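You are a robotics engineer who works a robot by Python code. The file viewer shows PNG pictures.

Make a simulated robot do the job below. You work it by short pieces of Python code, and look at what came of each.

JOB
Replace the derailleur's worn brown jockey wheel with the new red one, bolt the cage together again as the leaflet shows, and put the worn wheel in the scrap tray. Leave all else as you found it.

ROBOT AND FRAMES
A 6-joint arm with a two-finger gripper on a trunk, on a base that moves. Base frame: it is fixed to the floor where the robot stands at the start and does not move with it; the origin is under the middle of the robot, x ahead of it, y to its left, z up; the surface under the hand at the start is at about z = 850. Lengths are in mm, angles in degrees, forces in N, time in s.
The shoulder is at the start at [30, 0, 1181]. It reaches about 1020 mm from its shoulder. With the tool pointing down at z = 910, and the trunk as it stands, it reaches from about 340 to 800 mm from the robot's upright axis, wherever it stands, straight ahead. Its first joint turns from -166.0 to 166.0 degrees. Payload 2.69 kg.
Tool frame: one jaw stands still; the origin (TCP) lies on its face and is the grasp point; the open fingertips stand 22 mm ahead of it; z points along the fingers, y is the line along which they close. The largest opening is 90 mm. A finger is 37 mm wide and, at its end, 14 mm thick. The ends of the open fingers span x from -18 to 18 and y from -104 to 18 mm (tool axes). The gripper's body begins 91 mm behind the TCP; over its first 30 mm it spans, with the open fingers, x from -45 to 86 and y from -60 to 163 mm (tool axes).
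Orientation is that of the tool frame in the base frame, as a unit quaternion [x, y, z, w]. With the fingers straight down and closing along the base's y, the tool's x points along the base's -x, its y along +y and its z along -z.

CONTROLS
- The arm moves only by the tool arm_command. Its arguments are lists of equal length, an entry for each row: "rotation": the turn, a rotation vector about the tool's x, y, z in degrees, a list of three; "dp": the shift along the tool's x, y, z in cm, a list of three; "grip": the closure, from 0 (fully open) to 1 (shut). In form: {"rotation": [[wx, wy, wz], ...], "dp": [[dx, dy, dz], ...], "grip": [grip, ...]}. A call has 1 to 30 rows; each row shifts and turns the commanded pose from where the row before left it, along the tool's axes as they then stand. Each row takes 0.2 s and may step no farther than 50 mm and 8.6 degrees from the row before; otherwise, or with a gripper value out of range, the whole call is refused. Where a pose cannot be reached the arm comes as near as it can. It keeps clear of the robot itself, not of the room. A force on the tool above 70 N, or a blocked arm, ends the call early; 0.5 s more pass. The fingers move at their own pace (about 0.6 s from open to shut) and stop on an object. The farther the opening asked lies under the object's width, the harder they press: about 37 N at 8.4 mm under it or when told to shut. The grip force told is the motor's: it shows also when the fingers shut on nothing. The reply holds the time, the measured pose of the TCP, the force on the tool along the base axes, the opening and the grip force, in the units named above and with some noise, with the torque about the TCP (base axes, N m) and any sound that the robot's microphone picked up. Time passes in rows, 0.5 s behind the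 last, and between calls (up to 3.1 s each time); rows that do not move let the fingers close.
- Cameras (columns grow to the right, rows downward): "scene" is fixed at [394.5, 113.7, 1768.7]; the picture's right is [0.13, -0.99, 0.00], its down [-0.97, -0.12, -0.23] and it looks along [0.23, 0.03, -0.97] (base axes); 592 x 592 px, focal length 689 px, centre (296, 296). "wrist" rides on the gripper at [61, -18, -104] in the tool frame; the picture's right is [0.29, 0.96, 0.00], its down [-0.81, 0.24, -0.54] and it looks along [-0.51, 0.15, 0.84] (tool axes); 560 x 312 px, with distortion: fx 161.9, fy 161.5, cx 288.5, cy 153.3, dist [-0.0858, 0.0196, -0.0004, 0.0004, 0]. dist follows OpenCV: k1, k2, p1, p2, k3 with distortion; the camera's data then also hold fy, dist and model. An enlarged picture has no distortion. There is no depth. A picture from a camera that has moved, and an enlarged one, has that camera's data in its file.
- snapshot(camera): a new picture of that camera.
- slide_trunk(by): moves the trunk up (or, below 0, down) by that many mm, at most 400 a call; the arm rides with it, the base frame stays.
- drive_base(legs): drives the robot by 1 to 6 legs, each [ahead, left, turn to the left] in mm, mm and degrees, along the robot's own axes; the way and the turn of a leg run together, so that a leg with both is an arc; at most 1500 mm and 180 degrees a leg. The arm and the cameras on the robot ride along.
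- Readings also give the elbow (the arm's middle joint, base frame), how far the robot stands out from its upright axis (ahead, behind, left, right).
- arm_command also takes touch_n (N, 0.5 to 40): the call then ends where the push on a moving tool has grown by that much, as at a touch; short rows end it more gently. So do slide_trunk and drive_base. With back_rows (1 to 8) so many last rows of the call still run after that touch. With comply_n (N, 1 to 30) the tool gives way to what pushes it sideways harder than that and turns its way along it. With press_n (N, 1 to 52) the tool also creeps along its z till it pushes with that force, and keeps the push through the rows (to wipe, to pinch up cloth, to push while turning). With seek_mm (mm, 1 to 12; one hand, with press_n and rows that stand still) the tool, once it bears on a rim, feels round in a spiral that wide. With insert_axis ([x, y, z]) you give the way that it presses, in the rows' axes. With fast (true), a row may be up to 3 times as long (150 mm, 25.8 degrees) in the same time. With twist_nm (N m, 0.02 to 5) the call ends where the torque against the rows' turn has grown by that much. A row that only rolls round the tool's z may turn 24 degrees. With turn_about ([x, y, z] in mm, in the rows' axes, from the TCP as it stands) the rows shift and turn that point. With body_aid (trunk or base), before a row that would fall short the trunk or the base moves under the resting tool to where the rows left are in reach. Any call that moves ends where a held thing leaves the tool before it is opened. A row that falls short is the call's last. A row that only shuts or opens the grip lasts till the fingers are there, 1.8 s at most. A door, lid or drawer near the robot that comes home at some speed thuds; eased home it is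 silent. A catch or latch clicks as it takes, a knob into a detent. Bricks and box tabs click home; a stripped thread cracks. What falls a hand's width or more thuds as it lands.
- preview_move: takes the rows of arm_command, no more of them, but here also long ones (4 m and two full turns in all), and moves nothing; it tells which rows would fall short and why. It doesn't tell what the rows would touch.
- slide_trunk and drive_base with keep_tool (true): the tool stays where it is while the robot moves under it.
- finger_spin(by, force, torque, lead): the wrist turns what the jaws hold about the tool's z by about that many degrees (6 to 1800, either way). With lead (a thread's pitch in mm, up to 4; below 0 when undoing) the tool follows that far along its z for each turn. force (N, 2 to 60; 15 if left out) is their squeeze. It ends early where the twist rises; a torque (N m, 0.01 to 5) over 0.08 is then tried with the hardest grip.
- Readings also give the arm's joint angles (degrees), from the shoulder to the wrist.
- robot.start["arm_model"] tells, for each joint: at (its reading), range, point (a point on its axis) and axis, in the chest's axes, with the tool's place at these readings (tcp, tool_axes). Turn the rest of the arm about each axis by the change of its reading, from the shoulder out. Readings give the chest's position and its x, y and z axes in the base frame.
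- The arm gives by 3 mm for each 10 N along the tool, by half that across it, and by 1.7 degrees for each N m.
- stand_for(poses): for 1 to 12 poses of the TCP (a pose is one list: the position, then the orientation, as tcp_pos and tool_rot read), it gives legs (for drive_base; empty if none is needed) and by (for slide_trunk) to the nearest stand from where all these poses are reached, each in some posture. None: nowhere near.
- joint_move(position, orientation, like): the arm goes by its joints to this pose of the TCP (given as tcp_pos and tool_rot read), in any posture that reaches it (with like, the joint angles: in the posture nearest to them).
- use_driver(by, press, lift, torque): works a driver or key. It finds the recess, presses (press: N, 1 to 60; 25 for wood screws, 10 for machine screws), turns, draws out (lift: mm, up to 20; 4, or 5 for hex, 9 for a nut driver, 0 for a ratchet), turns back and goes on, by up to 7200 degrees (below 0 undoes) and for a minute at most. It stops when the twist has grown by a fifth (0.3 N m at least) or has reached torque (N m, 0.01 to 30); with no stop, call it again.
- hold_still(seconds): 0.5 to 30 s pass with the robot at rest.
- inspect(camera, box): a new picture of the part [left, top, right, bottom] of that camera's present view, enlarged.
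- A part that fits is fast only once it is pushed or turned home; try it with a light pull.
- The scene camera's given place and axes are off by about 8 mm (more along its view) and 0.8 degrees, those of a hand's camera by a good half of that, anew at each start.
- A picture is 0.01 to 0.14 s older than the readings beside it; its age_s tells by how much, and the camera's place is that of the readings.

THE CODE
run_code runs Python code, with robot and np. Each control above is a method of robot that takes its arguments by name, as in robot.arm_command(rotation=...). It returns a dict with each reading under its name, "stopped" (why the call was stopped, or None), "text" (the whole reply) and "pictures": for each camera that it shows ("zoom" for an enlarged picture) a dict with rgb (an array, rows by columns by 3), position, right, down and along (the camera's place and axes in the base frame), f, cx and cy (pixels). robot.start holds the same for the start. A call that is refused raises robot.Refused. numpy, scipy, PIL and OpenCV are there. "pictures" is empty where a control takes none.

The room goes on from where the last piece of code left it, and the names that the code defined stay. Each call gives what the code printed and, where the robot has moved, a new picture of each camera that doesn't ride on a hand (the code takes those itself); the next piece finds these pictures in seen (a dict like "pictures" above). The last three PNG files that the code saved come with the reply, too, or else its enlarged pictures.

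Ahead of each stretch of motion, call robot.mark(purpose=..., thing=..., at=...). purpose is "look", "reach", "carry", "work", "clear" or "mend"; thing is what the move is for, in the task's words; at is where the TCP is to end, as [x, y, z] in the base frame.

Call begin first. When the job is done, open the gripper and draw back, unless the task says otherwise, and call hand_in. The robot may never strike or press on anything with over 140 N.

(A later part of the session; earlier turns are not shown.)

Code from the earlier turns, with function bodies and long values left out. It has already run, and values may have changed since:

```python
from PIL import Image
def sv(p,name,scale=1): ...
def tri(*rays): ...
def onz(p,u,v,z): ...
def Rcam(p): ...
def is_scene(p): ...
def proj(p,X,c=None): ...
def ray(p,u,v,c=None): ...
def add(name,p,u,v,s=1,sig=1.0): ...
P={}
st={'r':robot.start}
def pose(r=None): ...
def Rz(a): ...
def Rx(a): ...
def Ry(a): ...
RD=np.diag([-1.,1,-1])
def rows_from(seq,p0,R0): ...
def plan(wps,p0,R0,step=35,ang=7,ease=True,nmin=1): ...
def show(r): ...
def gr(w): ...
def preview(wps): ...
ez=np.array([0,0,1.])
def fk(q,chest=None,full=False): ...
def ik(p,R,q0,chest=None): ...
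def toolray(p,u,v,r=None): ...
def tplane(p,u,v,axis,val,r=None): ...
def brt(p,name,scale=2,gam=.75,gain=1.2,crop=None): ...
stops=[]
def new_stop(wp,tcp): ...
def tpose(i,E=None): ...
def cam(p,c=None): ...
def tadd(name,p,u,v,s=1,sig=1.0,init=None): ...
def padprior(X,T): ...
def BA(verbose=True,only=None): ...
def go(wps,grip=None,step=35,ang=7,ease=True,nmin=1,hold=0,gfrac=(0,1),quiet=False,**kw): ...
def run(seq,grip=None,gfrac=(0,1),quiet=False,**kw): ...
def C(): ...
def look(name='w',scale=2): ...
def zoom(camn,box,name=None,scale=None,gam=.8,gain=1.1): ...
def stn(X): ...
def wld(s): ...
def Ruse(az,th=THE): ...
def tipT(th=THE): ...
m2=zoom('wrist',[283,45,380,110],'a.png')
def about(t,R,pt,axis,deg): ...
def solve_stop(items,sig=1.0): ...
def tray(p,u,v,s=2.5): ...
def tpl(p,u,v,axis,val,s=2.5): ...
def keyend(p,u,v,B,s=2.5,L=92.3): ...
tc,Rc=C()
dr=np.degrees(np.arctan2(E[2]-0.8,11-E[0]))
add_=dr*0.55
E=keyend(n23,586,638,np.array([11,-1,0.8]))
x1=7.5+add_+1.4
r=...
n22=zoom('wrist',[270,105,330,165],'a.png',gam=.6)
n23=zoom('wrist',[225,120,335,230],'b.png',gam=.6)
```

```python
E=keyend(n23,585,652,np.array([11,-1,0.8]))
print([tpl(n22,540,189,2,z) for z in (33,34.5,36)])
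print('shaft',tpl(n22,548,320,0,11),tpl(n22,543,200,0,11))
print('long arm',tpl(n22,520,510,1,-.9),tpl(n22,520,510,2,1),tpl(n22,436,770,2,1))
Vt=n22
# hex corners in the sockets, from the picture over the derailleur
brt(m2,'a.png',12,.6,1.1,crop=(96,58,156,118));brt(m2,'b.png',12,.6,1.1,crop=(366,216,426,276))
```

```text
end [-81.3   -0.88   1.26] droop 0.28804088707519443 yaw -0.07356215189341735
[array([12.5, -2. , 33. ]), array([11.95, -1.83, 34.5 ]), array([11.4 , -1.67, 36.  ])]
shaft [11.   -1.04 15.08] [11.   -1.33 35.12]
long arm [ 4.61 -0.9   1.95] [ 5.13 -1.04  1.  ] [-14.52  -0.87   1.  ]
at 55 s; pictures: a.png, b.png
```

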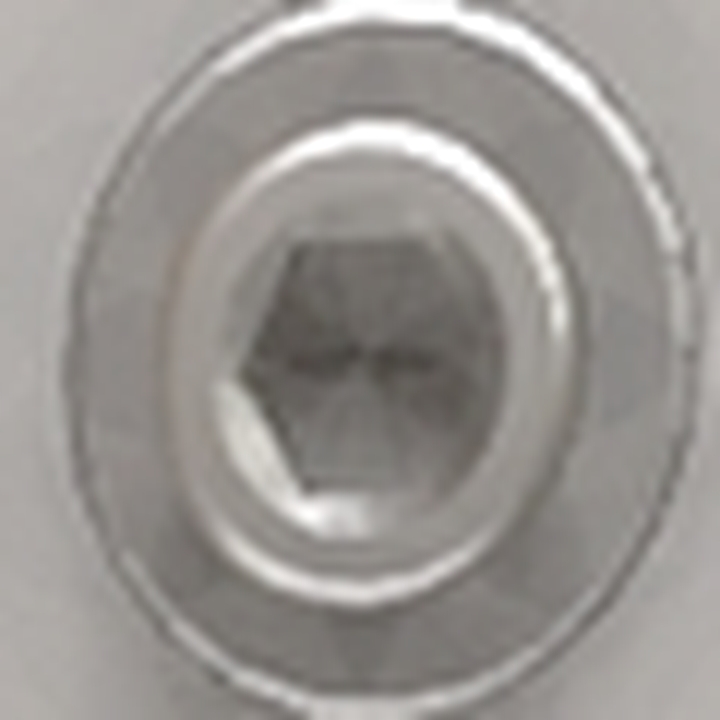

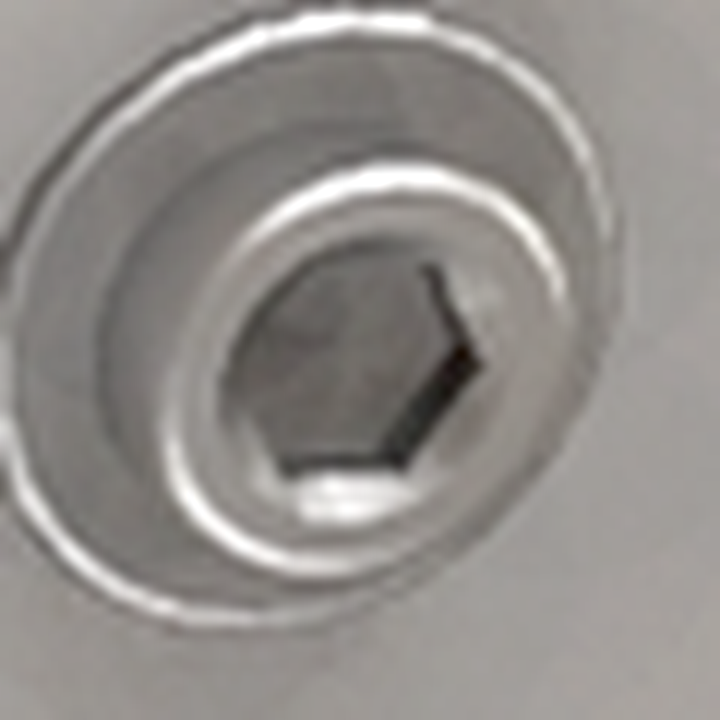

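```python
def hexang(p,crop,sc,corners,z):
    Q=np.array([onz(p,crop[0]+u/sc,crop[1]+v/sc,z)[:2] for u,v in corners])
    a=[np.degrees(np.arctan2(*(Q[i+1]-Q[i])[::-1])) for i in range(len(Q)-1)]
    m=np.degrees(np.angle(np.mean(np.exp(6j*np.radians(a)))))/6
    print(np.round(np.mod(a,60),1),'sides',[round(np.linalg.norm(Q[i+1]-Q[i]),2) for i in range(len(Q)-1)],'mean',m%60);return m%60
hR=hexang(m2,(96,58),12,[(430,238),(297,240),(243,365),(303,493)],925)
hL=hexang(m2,(366,216),12,[(432,262),(482,365),(403,470),(283,473)],925)
TIP=np.array([11.7,-1.7,34.6])
def yaw_of(R):return np.degrees(np.arctan2(-R[1,0],-R[0,0]))
def Rv_(y):return Rz(y)@RD
print(yaw_of(C()[1]))
cands=[hR+60*k for k in range(-4,0)];print(cands)
yR=min([y for y in cands if y>-155],key=lambda y:y)
BR=P['bolt R'].copy();BL=P['bolt L'].copy()
R1=Rv_(yR);t1=BR+ez*5-R1@TIP
print(yR,ik(t1,R1,st['r']['joint angles']))
tc,Rc=C();st['cmd']=(tc+np.array([.5,.3,.4]),Rc)
robot.mark(purpose='carry',thing='hex key to the brown wheel\'s bolt',at=t1.tolist())
r=go([(tc+np.array([-3,-8,50]),Rc),(tc+np.array([-12,-45,72]),Rc),(t1+np.array([3,25,18]),R1),(t1+ez*5,R1),(t1,R1)],step=25,ang=8)
q1=zoom('wrist',[270,100,330,160],'a.png',gam=.7)
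q2=zoom('wrist',[200,60,400,220],'b.png',gam=.7)
```

```text
[ 8.8 12.6  7.8] sides [np.float64(2.51), np.float64(2.25), np.float64(2.43)] mean 9.720609514034523
[13.9 10.7 10.9] sides [np.float64(2.39), np.float64(2.32), np.float64(2.32)] mean 11.841144438711309
-133.34518123066147
[np.float64(-230.27939048596548), np.float64(-170.27939048596548), np.float64(-110.27939048596548), np.float64(-50.27939048596548)]
-110.27939048596548 (array([ -7.51,  39.97,   0.  , 100.47,   0.19,  39.52, 117.65]), np.float64(2.1207613507214453e-13))
t 58.2 pos [585.0, 74.1, 964.1] rot [0.823, 0.567, -0.001, -0.002] F [-0.4, -0.4, 0.0] M [0.02, -0.07, -0.01] w 3.8 gf 34.7 q [-7.5, 39.5, 0.0, 101.1, 0.2, 39.5, 118.1] stop None
  > joints allow a turn about the tool's z of: [50.0, -290.0]
  meas-cmd [-0.38 -0.55 -1.1 ] [ 0.12  0.23 -0.59]
at 58 s; pictures: scene, a.png, b.png
```

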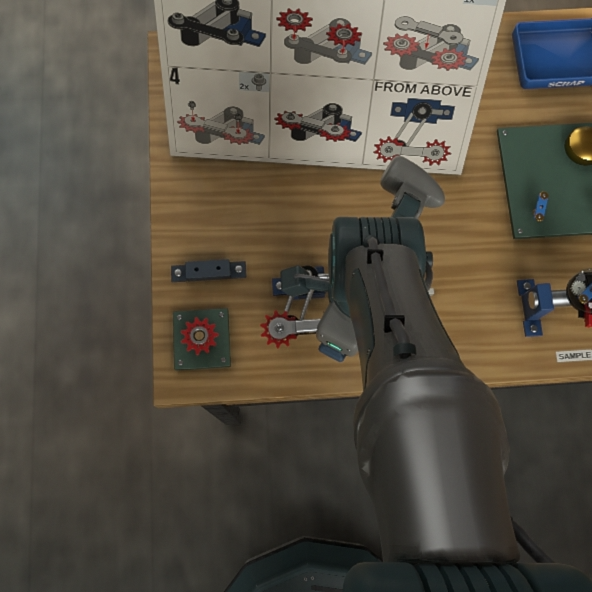

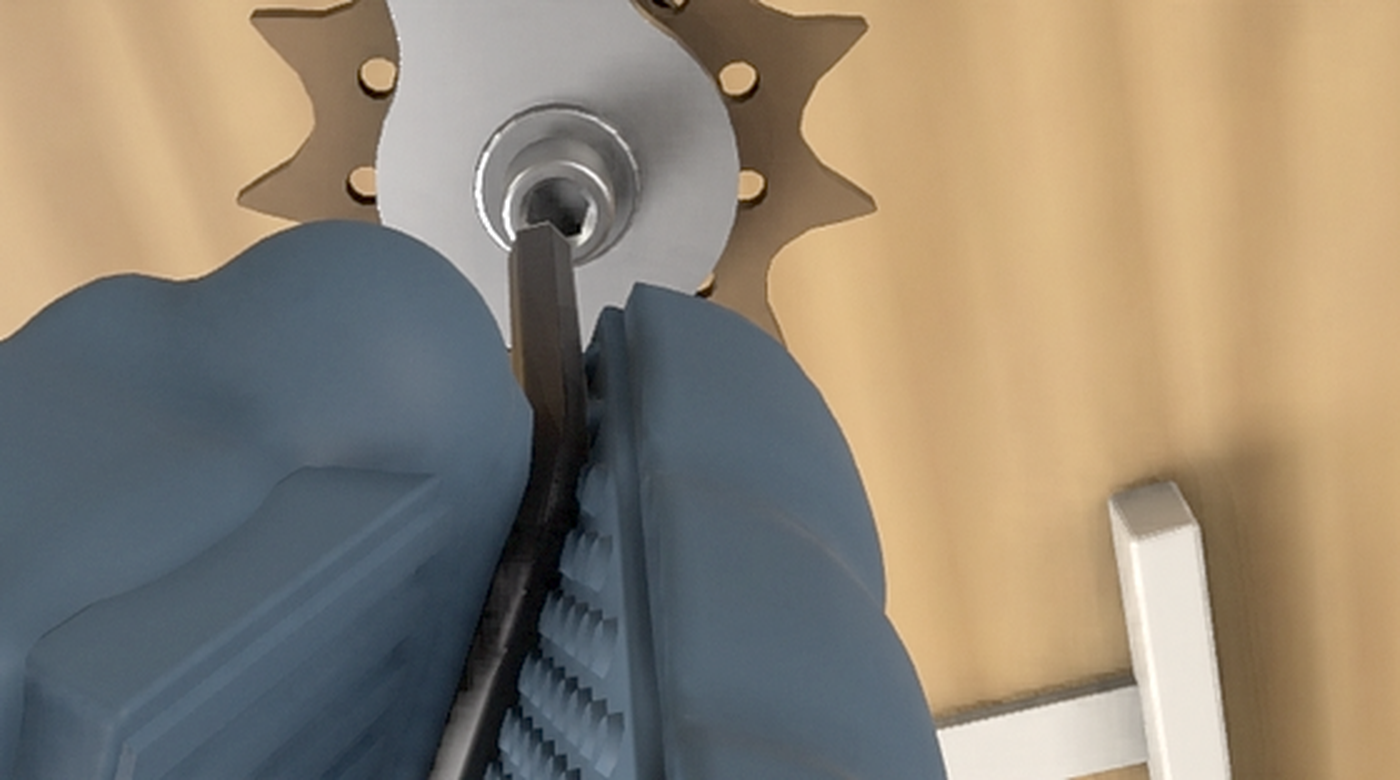

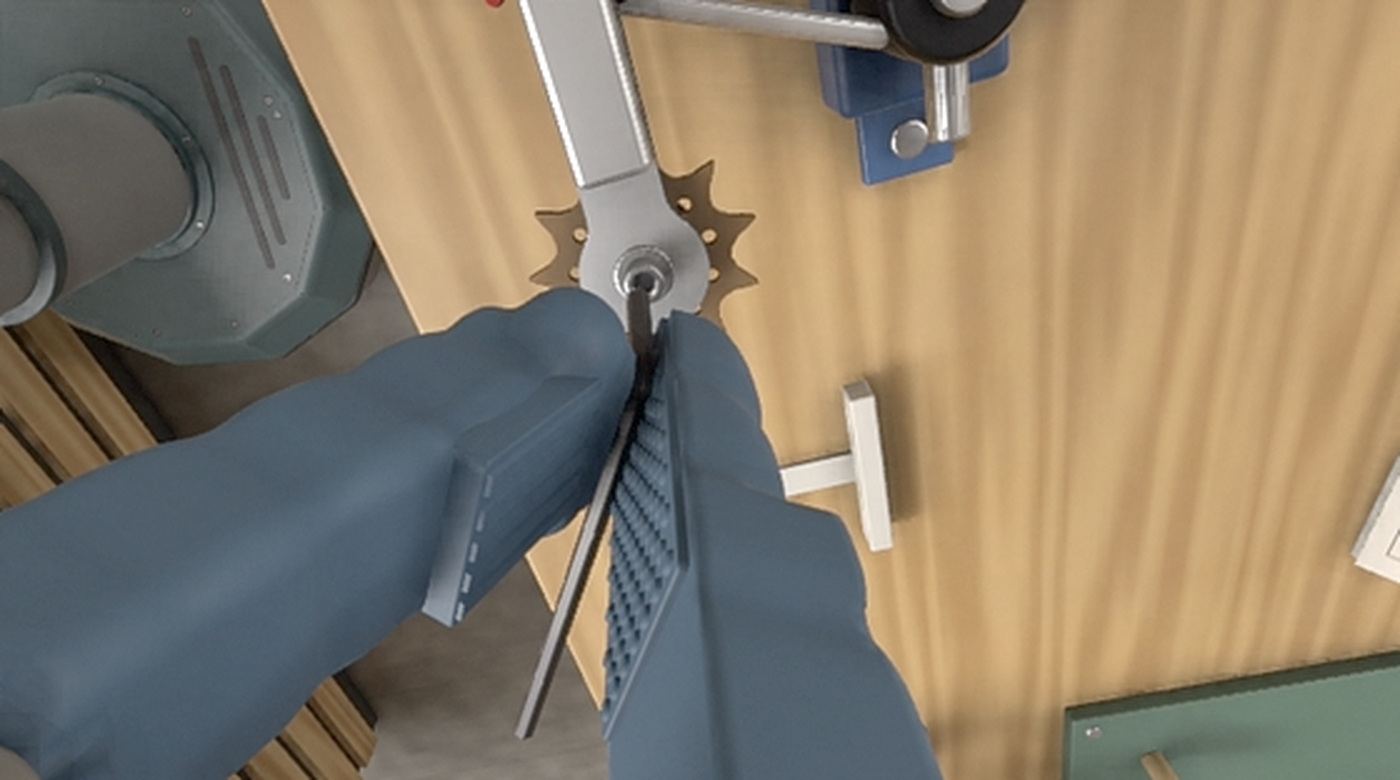

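```python
q3=zoom('wrist',[255,0,400,90],'a.png',gam=.7)
solve_stop([('bolt R',q1,558,212,2.5),('rivet R',q2,909,139,2.5)])
t,R=tpose(len(stops)-1);print('bolt in tool',R.T@(P['bolt R']-t),[tpl(q1,558,212,2,z) for z in (38.6,39.6,40.6)],'tip',tpl(q1,540,254,2,34.6))
brt(q1,'b.png',10,.7,1.1,crop=(180,35,270,125))
```

```text
stop 26 e [-0.14 -0.77  0.46  0.   -0.    0.01] res [-0.1  0.4  0.3 -0.4]
bolt in tool [13.5  -1.02 39.4 ] [array([13.85, -1.11, 38.6 ]), array([13.5, -1. , 39.6]), array([13.16, -0.89, 40.6 ])] tip [11.93 -1.88 34.6 ]
at 58 s; pictures: a.png, b.png
```

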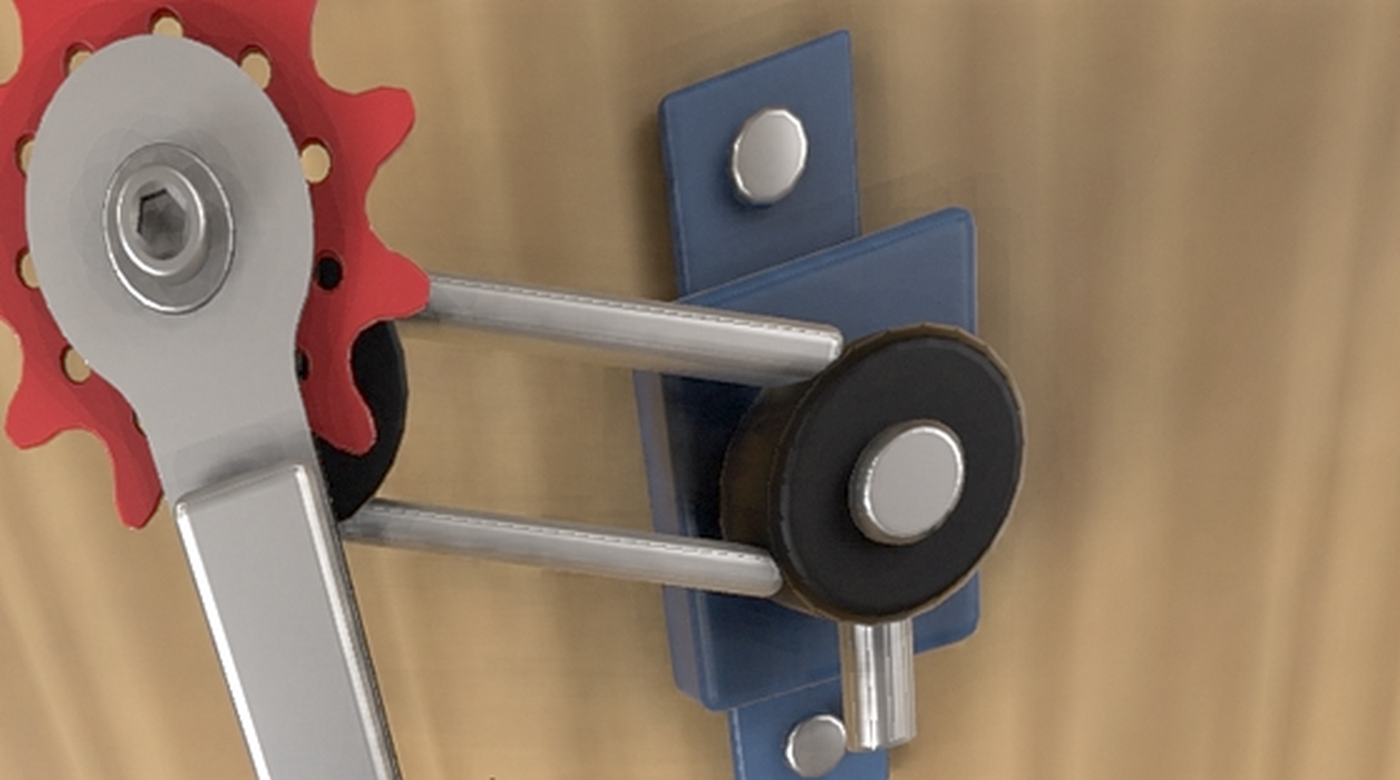

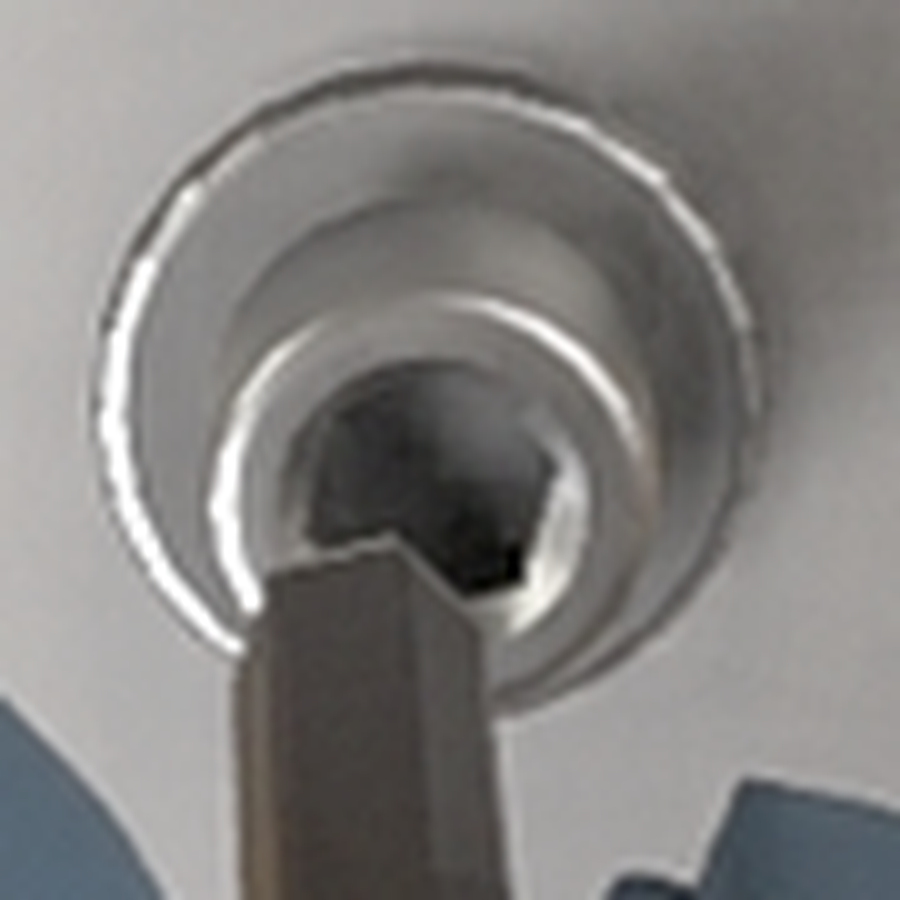

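```python
add('bolt R',q1,559,213,2.5,.7);add('rivet R',q2,909,139,2.5);add('bolt L',q3,162,222,2.5,.7);add('pivot top',q3,911,479,2.5)
tc,Rc=C()
robot.mark(purpose='work',thing='brown wheel\'s bolt',at=(tc+Rc@[1.5,.9,8]).tolist())
seq=[(tc+Rc@np.array([1.5*min(1,z/2),.9*min(1,z/2),z]),Rc) for z in (1,2,3,4,5,6,7,8,9,10,11)]
r=run(seq,touch_n=4)
print(Rc.T@(pose()[0]-tc),Rc.T@r['wrist_force'])
q4=zoom('wrist',[270,100,330,160],'a.png',gam=.7);brt(q4,'b.png',10,.7,1.1,crop=(170,45,260,135))
q5=zoom('wrist',[255,0,400,90],'c.png',gam=.7)
```

```text
t 60.2 pos [586.9, 74.5, 960.8] rot [0.823, 0.567, -0.001, -0.002] F [-0.5, -1.1, 0.8] M [0.04, 0.0, 0.02] w 3.8 gf 35.2 q [-7.7, 40.1, 0.0, 100.9, 0.2, 39.2, 118.4] stop stopped in row 7: the force on the tool changed by as much as was asked; the commanded pose now lies on the row's line, as far along as the tool got
  > joints allow a turn about the tool's z of: [50.0, -290.0] | stopped in row 7: the force on the tool changed by as much as was asked; the commanded pose now lies on the row's line, as far along as the tool got
  meas-cmd [0. 0. 0.] [0. 0. 0.]
[0.39 1.48 4.4 ] [-1.21 -0.09 -0.8 ]
at 60 s; pictures: scene, a.png, b.png, c.png
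```

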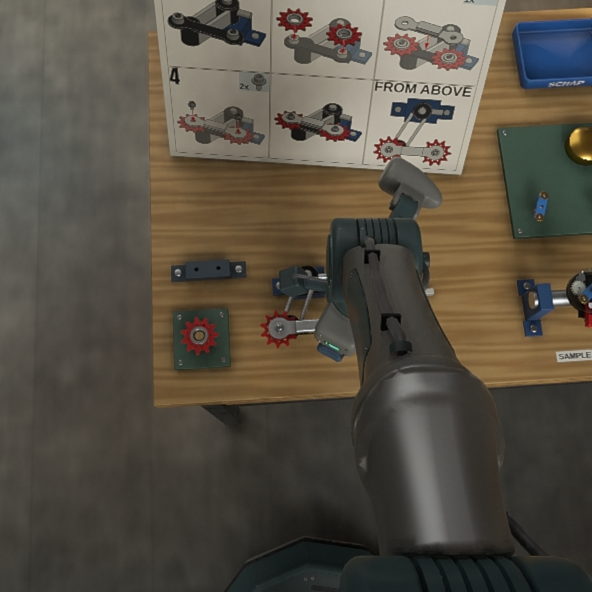

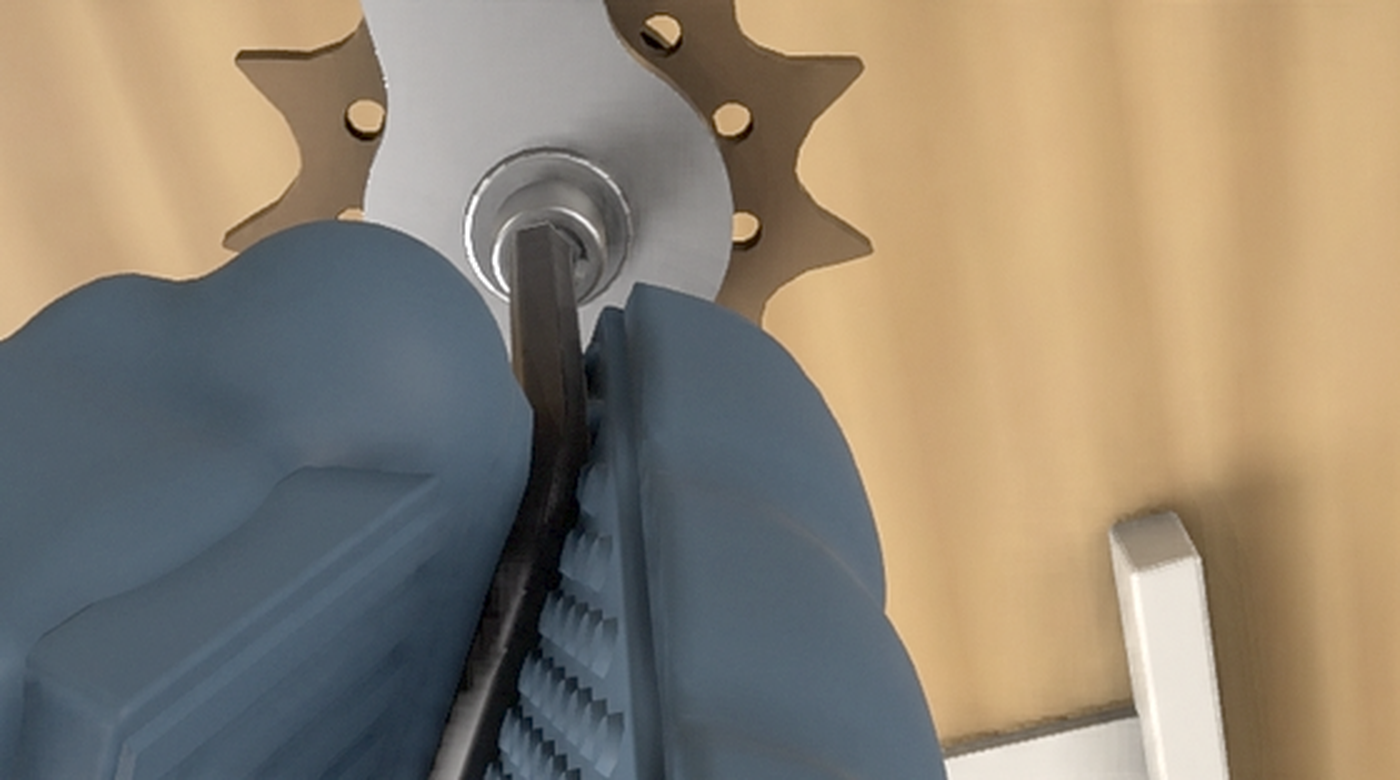

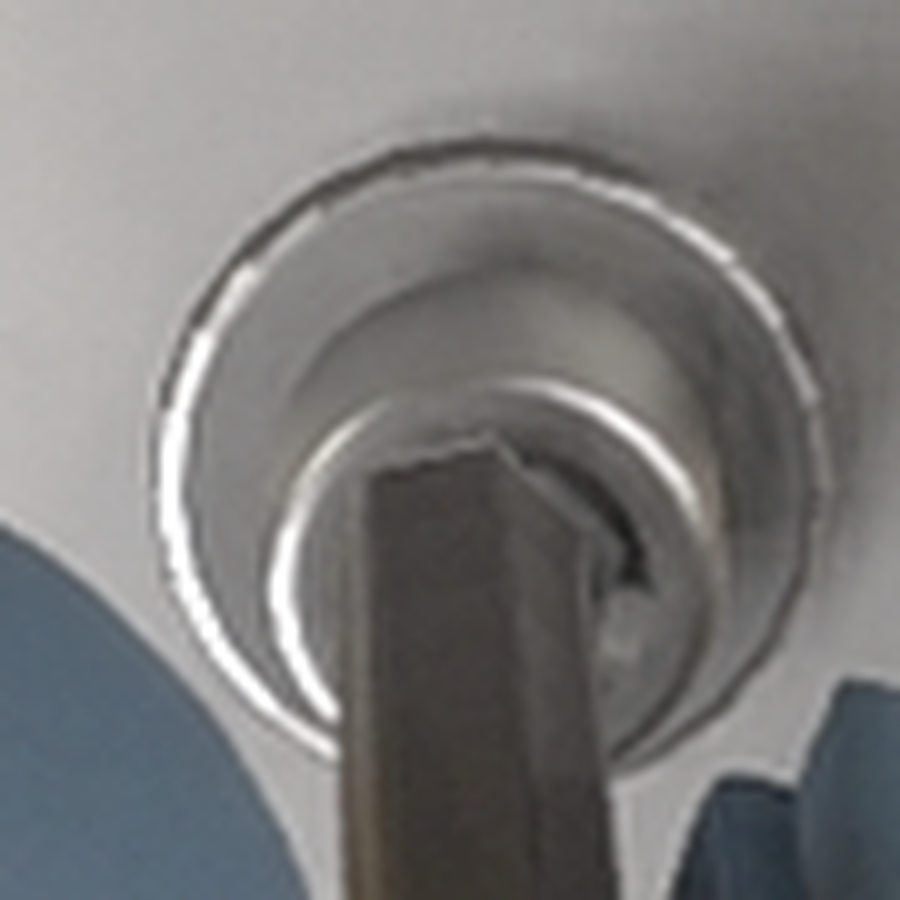

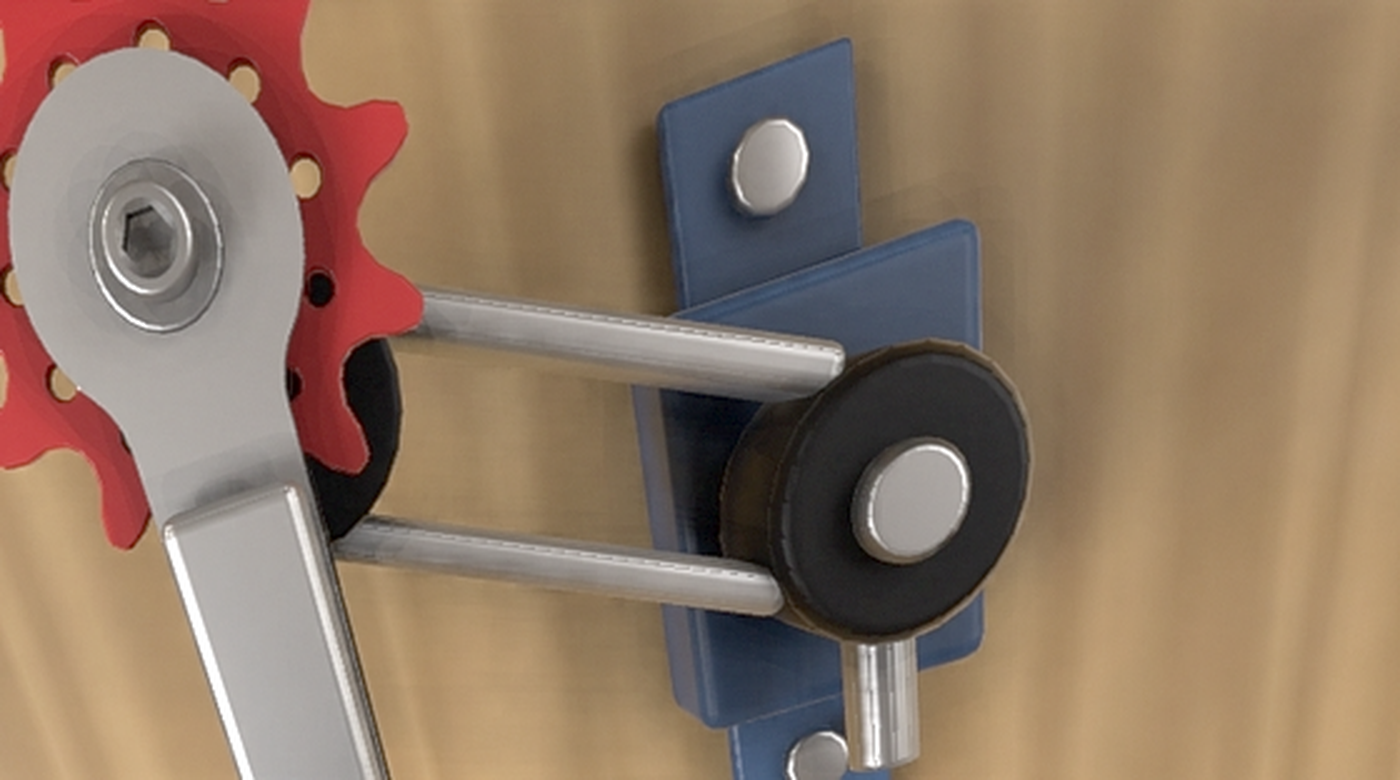

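```python
t0=tc+Rc@np.array([1.5,.9,4.6]);st['cmd']=(t0,Rc)
seq=[(t0+Rc@np.array(x),Rc) for x in ([-.3,.5,.3],[-.5,.9,.8],[-.5,.9,1.5],[-.5,.9,2.3],[-.5,.9,3.1],[-.5,.9,3.9],[-.5,.9,4.7],[-.5,.9,5.5],[-.5,.9,6.3])]
r=run(seq,touch_n=7)
print(Rc.T@(pose()[0]-t0),Rc.T@r['wrist_force'])
q4=zoom('wrist',[270,100,330,160],'a.png',gam=.7);brt(q4,'b.png',10,.7,1.1,crop=(170,45,260,135))
```

```text
t 62.6 pos [586.5, 74.4, 956.7] rot [0.822, 0.57, 0.001, -0.004] F [0.5, 0.3, 0.0] M [0.03, -0.05, -0.02] w 3.8 gf 34.7 q [-7.4, 40.3, 0.0, 101.0, 0.8, 38.6, 117.3] stop stopped in row 9: the force on the tool changed by as much as was asked; the commanded pose now lies on the row's line, as far along as the tool got
  > joints allow a turn about the tool's z of: [50.0, -290.0] | stopped in row 9: the force on the tool changed by as much as was asked; the commanded pose now lies on the row's line, as far along as the tool got
  meas-cmd [0. 0. 0.] [0. 0. 0.]
[-1.34  0.24  3.9 ] [0.45 0.37 0.  ]
at 63 s; pictures: scene, a.png, b.png
```

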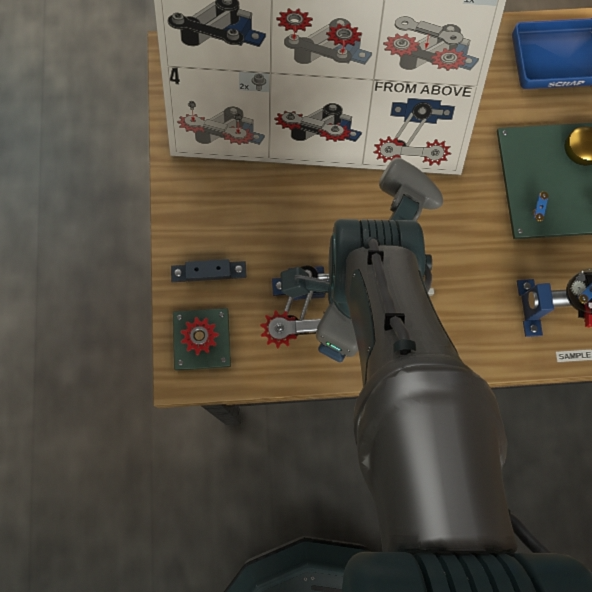

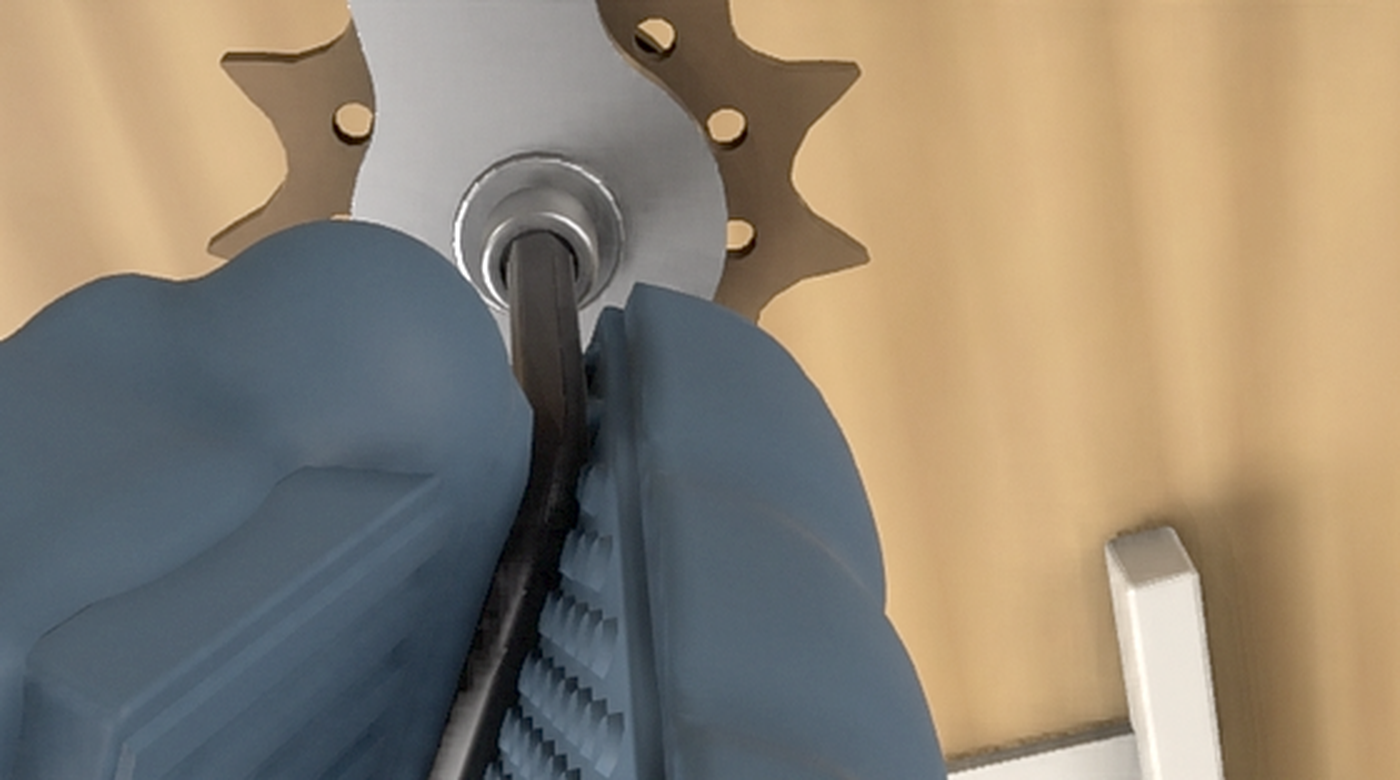

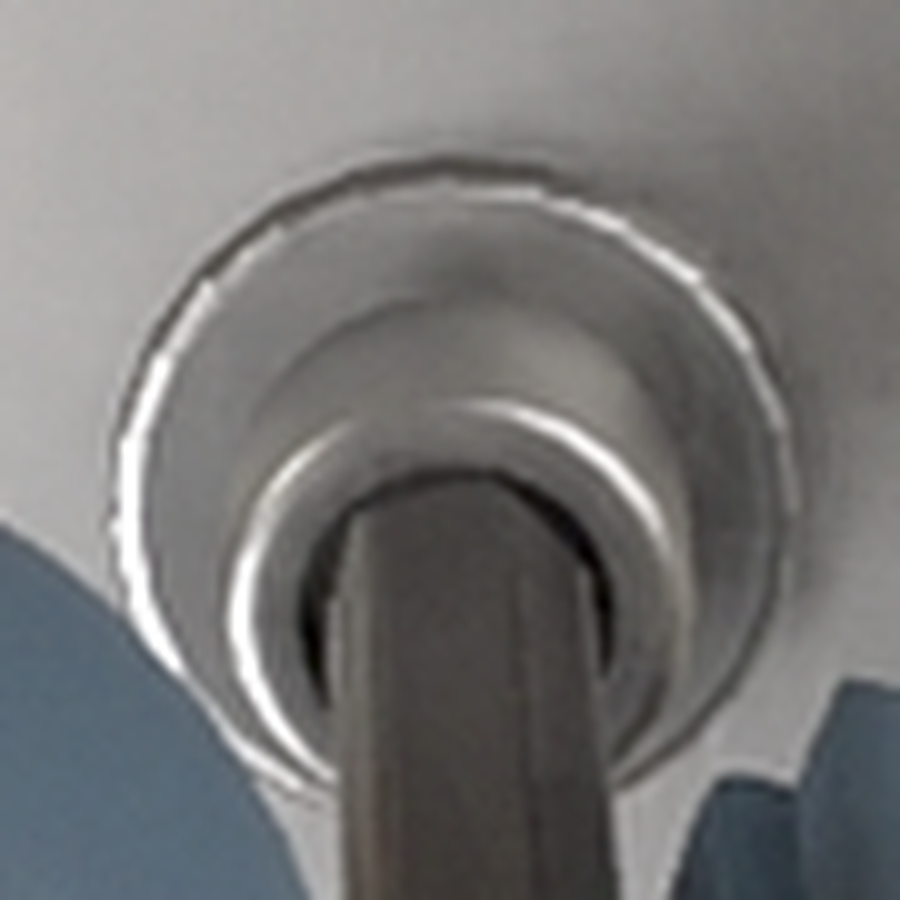

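```python
t0=t0+Rc@np.array([-.5,.9,3.7]);st['cmd']=(t0,Rc)
TIP=np.array([11.8,-1.8,34.6])
def turn(angs,feed=0,**kw):
    tc,Rc=C();piv=tc+Rc@TIP
    seq=[]
    for a in angs:
        t,R=about(tc,Rc,piv,ez,a);seq.append((t+ez*feed*a/360,R))
    r=run(seq,**kw);t,R=pose(r)
    F=np.array(r.get('mean force',r['wrist_force']));M=np.array(r['moment'])-np.cross(R@TIP/1000,F)
    print('  yaw',round(yaw_of(R),1),'F tool',R.T@F,'M at tip',R.T@M)
    return r
r=turn([2,4,6,8,10,10,10],twist_nm=0.8)
q4=zoom('wrist',[270,100,330,160],'a.png',gam=.7)
```

```text
t 64.0 pos [588.1, 74.9, 956.0] rot [0.769, 0.639, 0.0, -0.002] F [1.0, 3.0, -1.4] M [0.03, -0.05, -0.05] w 3.8 gf 35.0 q [-7.5, 40.4, 0.0, 100.7, 0.3, 38.8, 107.8] stop None
  > mean force: [1.64, 2.53, -1.43] | joints allow a turn about the tool's z of: [60.0, -280.0]
  meas-cmd [-1.38  0.18 -0.9 ] [ 0.18  0.15 -0.27]
  yaw -100.6 F tool [2.78 1.15 1.43] M at tip [-0.   -0.04  0.03]
at 64 s; pictures: scene, a.png
```

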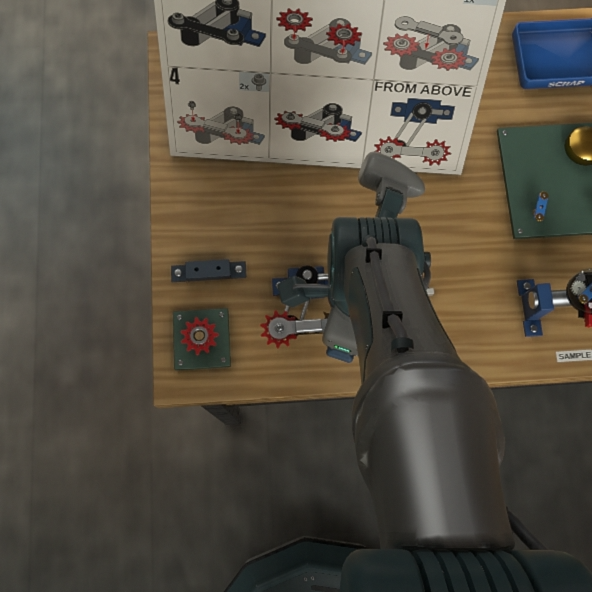

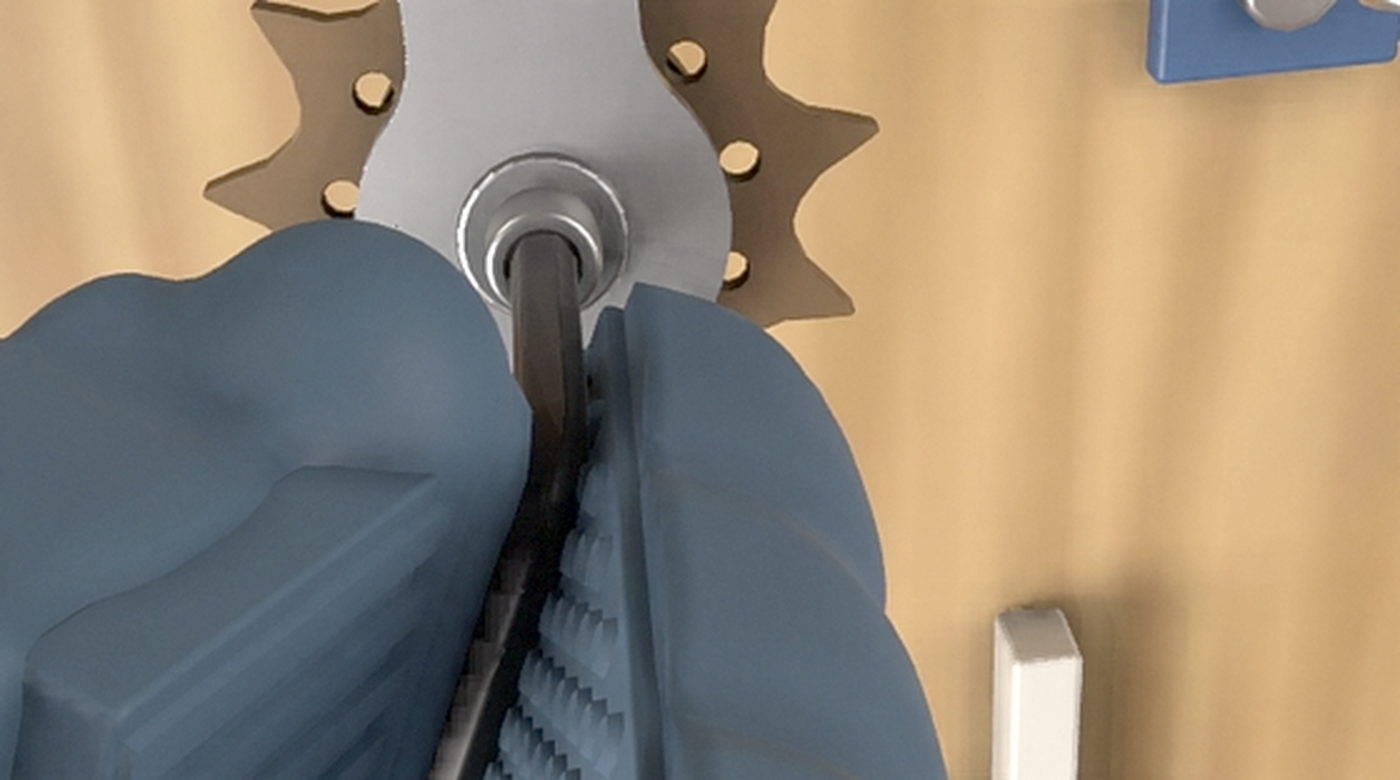

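```python
def turn(angs,feed=0,shift=(0,0,0),**kw):
    tc,Rc=C();piv=tc+Rc@TIP;sh=Rc@np.array(shift,float)
    seq=[]
    for i,a in enumerate(angs):
        t,R=about(tc,Rc,piv,ez,a);seq.append((t+ez*feed*a/360+sh*min(1,(i+1)/2),R))
    r=run(seq,**kw);t,R=pose(r)
    F=np.array(r.get('mean force',r['wrist_force']));M=np.array(r['moment'])-np.cross(R@TIP/1000,F)
    print('  yaw',round(yaw_of(R),1),'F tool',R.T@F,'M at tip',R.T@M)
    return r
r=turn([2,4,6,8,8,8],shift=(.9,.3,.3),twist_nm=0.8)
q4=zoom('wrist',[270,100,330,160],'a.png',gam=.7)
```

```text
t 65.3 pos [590.8, 74.8, 958.0] rot [0.724, 0.69, 0.001, -0.005] F [-2.5, 1.0, 1.2] M [-0.01, 0.02, -0.02] w 3.8 gf 34.2 q [-7.3, 40.8, 0.0, 99.8, 0.8, 39.5, 99.5] stop None
  > mean force: [-1.17, 1.67, 1.12] | joints allow a turn about the tool's z of: [70.0, -270.0]
  meas-cmd [-0.8  -0.82  1.4 ] [ 0.49  0.31 -0.48]
  yaw -92.8 F tool [ 1.62 -1.26 -1.1 ] M at tip [-0.03 -0.08  0.03]
at 65 s; pictures: scene, a.png
```

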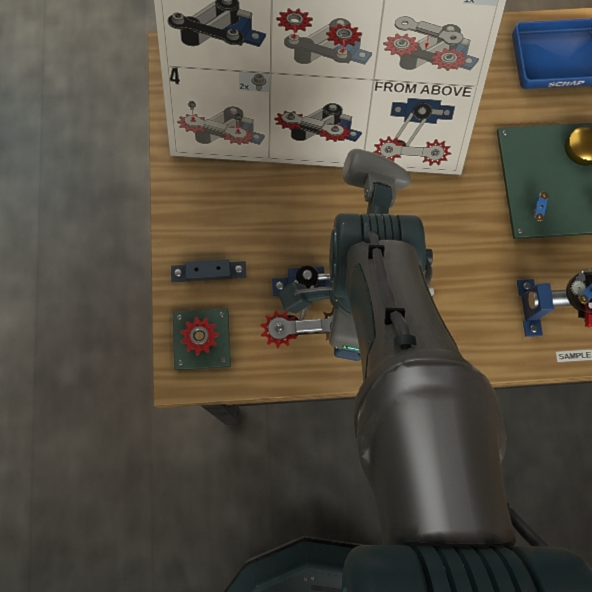

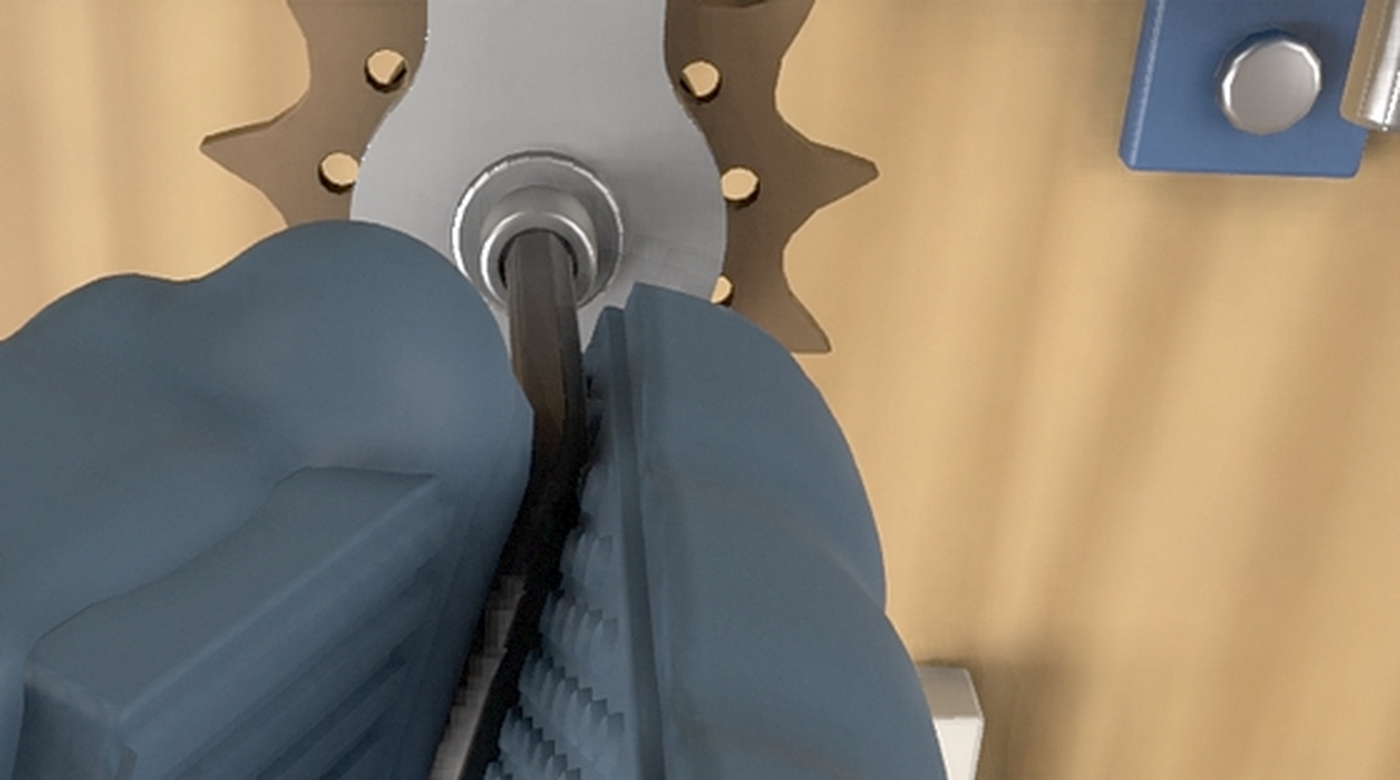

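```python
def crop10(p,box,sc=8,gam=.7):
    a=p['rgb'][box[1]:box[3],box[0]:box[2]];return Image.fromarray(np.clip((a/255.)**gam*1.1*255,0,255).astype(np.uint8)).resize((a.shape[1]*sc,a.shape[0]*sc),Image.LANCZOS)
A=crop10(q4,(170,50,260,135))
r=turn([2,4,6,8,10,12,14,14,14],shift=(.3,0,0),twist_nm=0.8)
q5=zoom('wrist',[270,100,330,160],'a.png',gam=.7)
B=crop10(q5,(170,50,260,135))
im=Image.new('RGB',(A.width*2,A.height));im.paste(A,(0,0));im.paste(B,(A.width,0));im.save('b.png')
```

```text
t 67.2 pos [593.1, 75.7, 957.8] rot [0.632, 0.775, 0.0, -0.002] F [-0.2, -1.1, 0.6] M [-0.05, -0.01, 0.02] w 3.8 gf 34.5 q [-7.6, 41.0, 0.0, 99.5, 0.2, 39.5, 85.8] stop None
  > mean force: [-0.14, -0.3, 0.45] | joints allow a turn about the tool's z of: [80.0, -250.0]
  meas-cmd [-1.34 -0.9   1.2 ] [ 0.14  0.18 -0.11]
  yaw -78.4 F tool [-0.26 -0.2  -0.45] M at tip [-0.01 -0.05 -0.02]
at 67 s; pictures: scene, a.png, b.png
```

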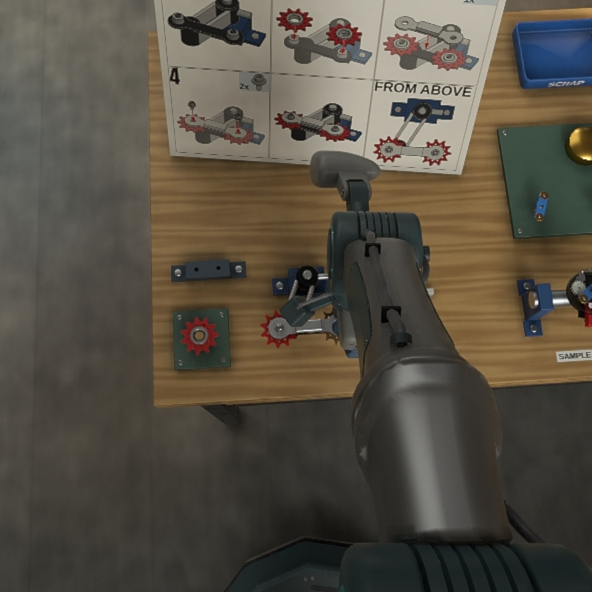

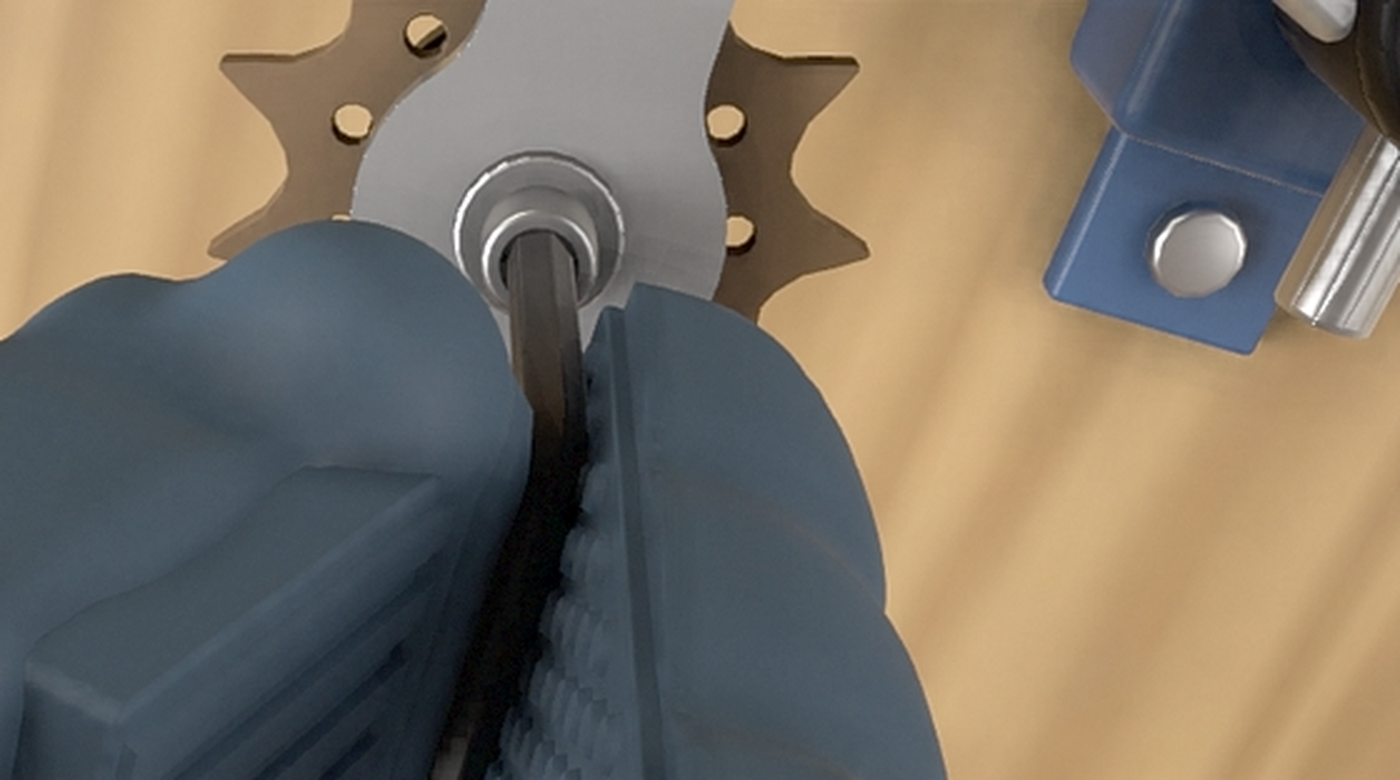

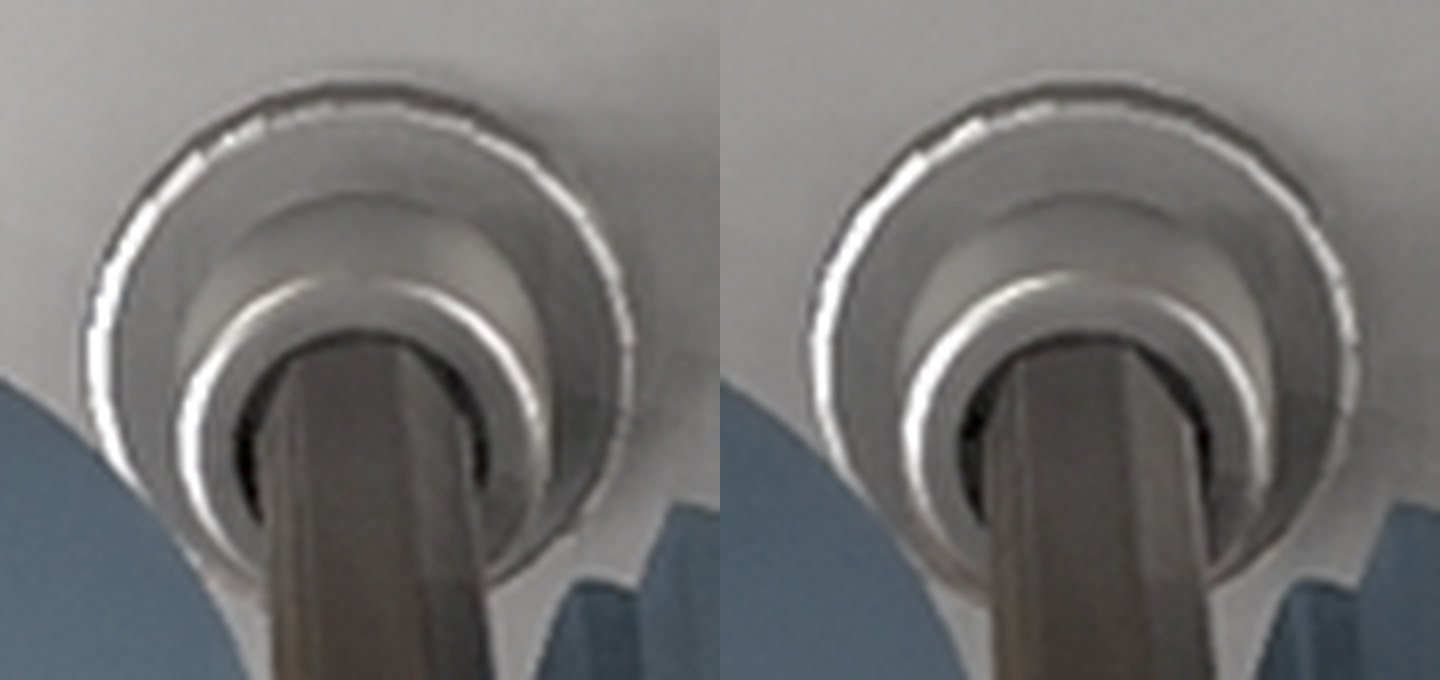

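```python
angs=list(np.cumsum([6,12]+[16]*13+[10,4]));print(angs[-1])
r=turn(angs+[angs[-1]]*2,feed=0.8,fast=True,twist_nm=0.5)
q6=zoom('wrist',[270,100,330,160],'a.png',gam=.7)
q7=zoom('wrist',[200,20,400,220],'b.png',gam=.7)
```

```text
240
t 71.1 pos [576.1, 88.4, 958.7] rot [0.987, -0.162, -0.002, -0.001] F [-2.7, -1.7, 1.7] M [-0.12, 0.12, -0.1] w 3.8 gf 34.4 q [-9.3, 39.6, 0.0, 102.3, 0.1, 38.1, -152.2] stop None
  > mean force: [-2.54, -2.82, 1.32] | joints allow a turn about the tool's z of: [320.0, -20.0]
  meas-cmd [-2.41 -1.38  1.57] [ 0.15  0.21 -0.36]
  yaw 161.4 F tool [-1.51  3.48 -1.32] M at tip [-0.03 -0.04  0.06]
at 71 s; pictures: scene, a.png, b.png
```

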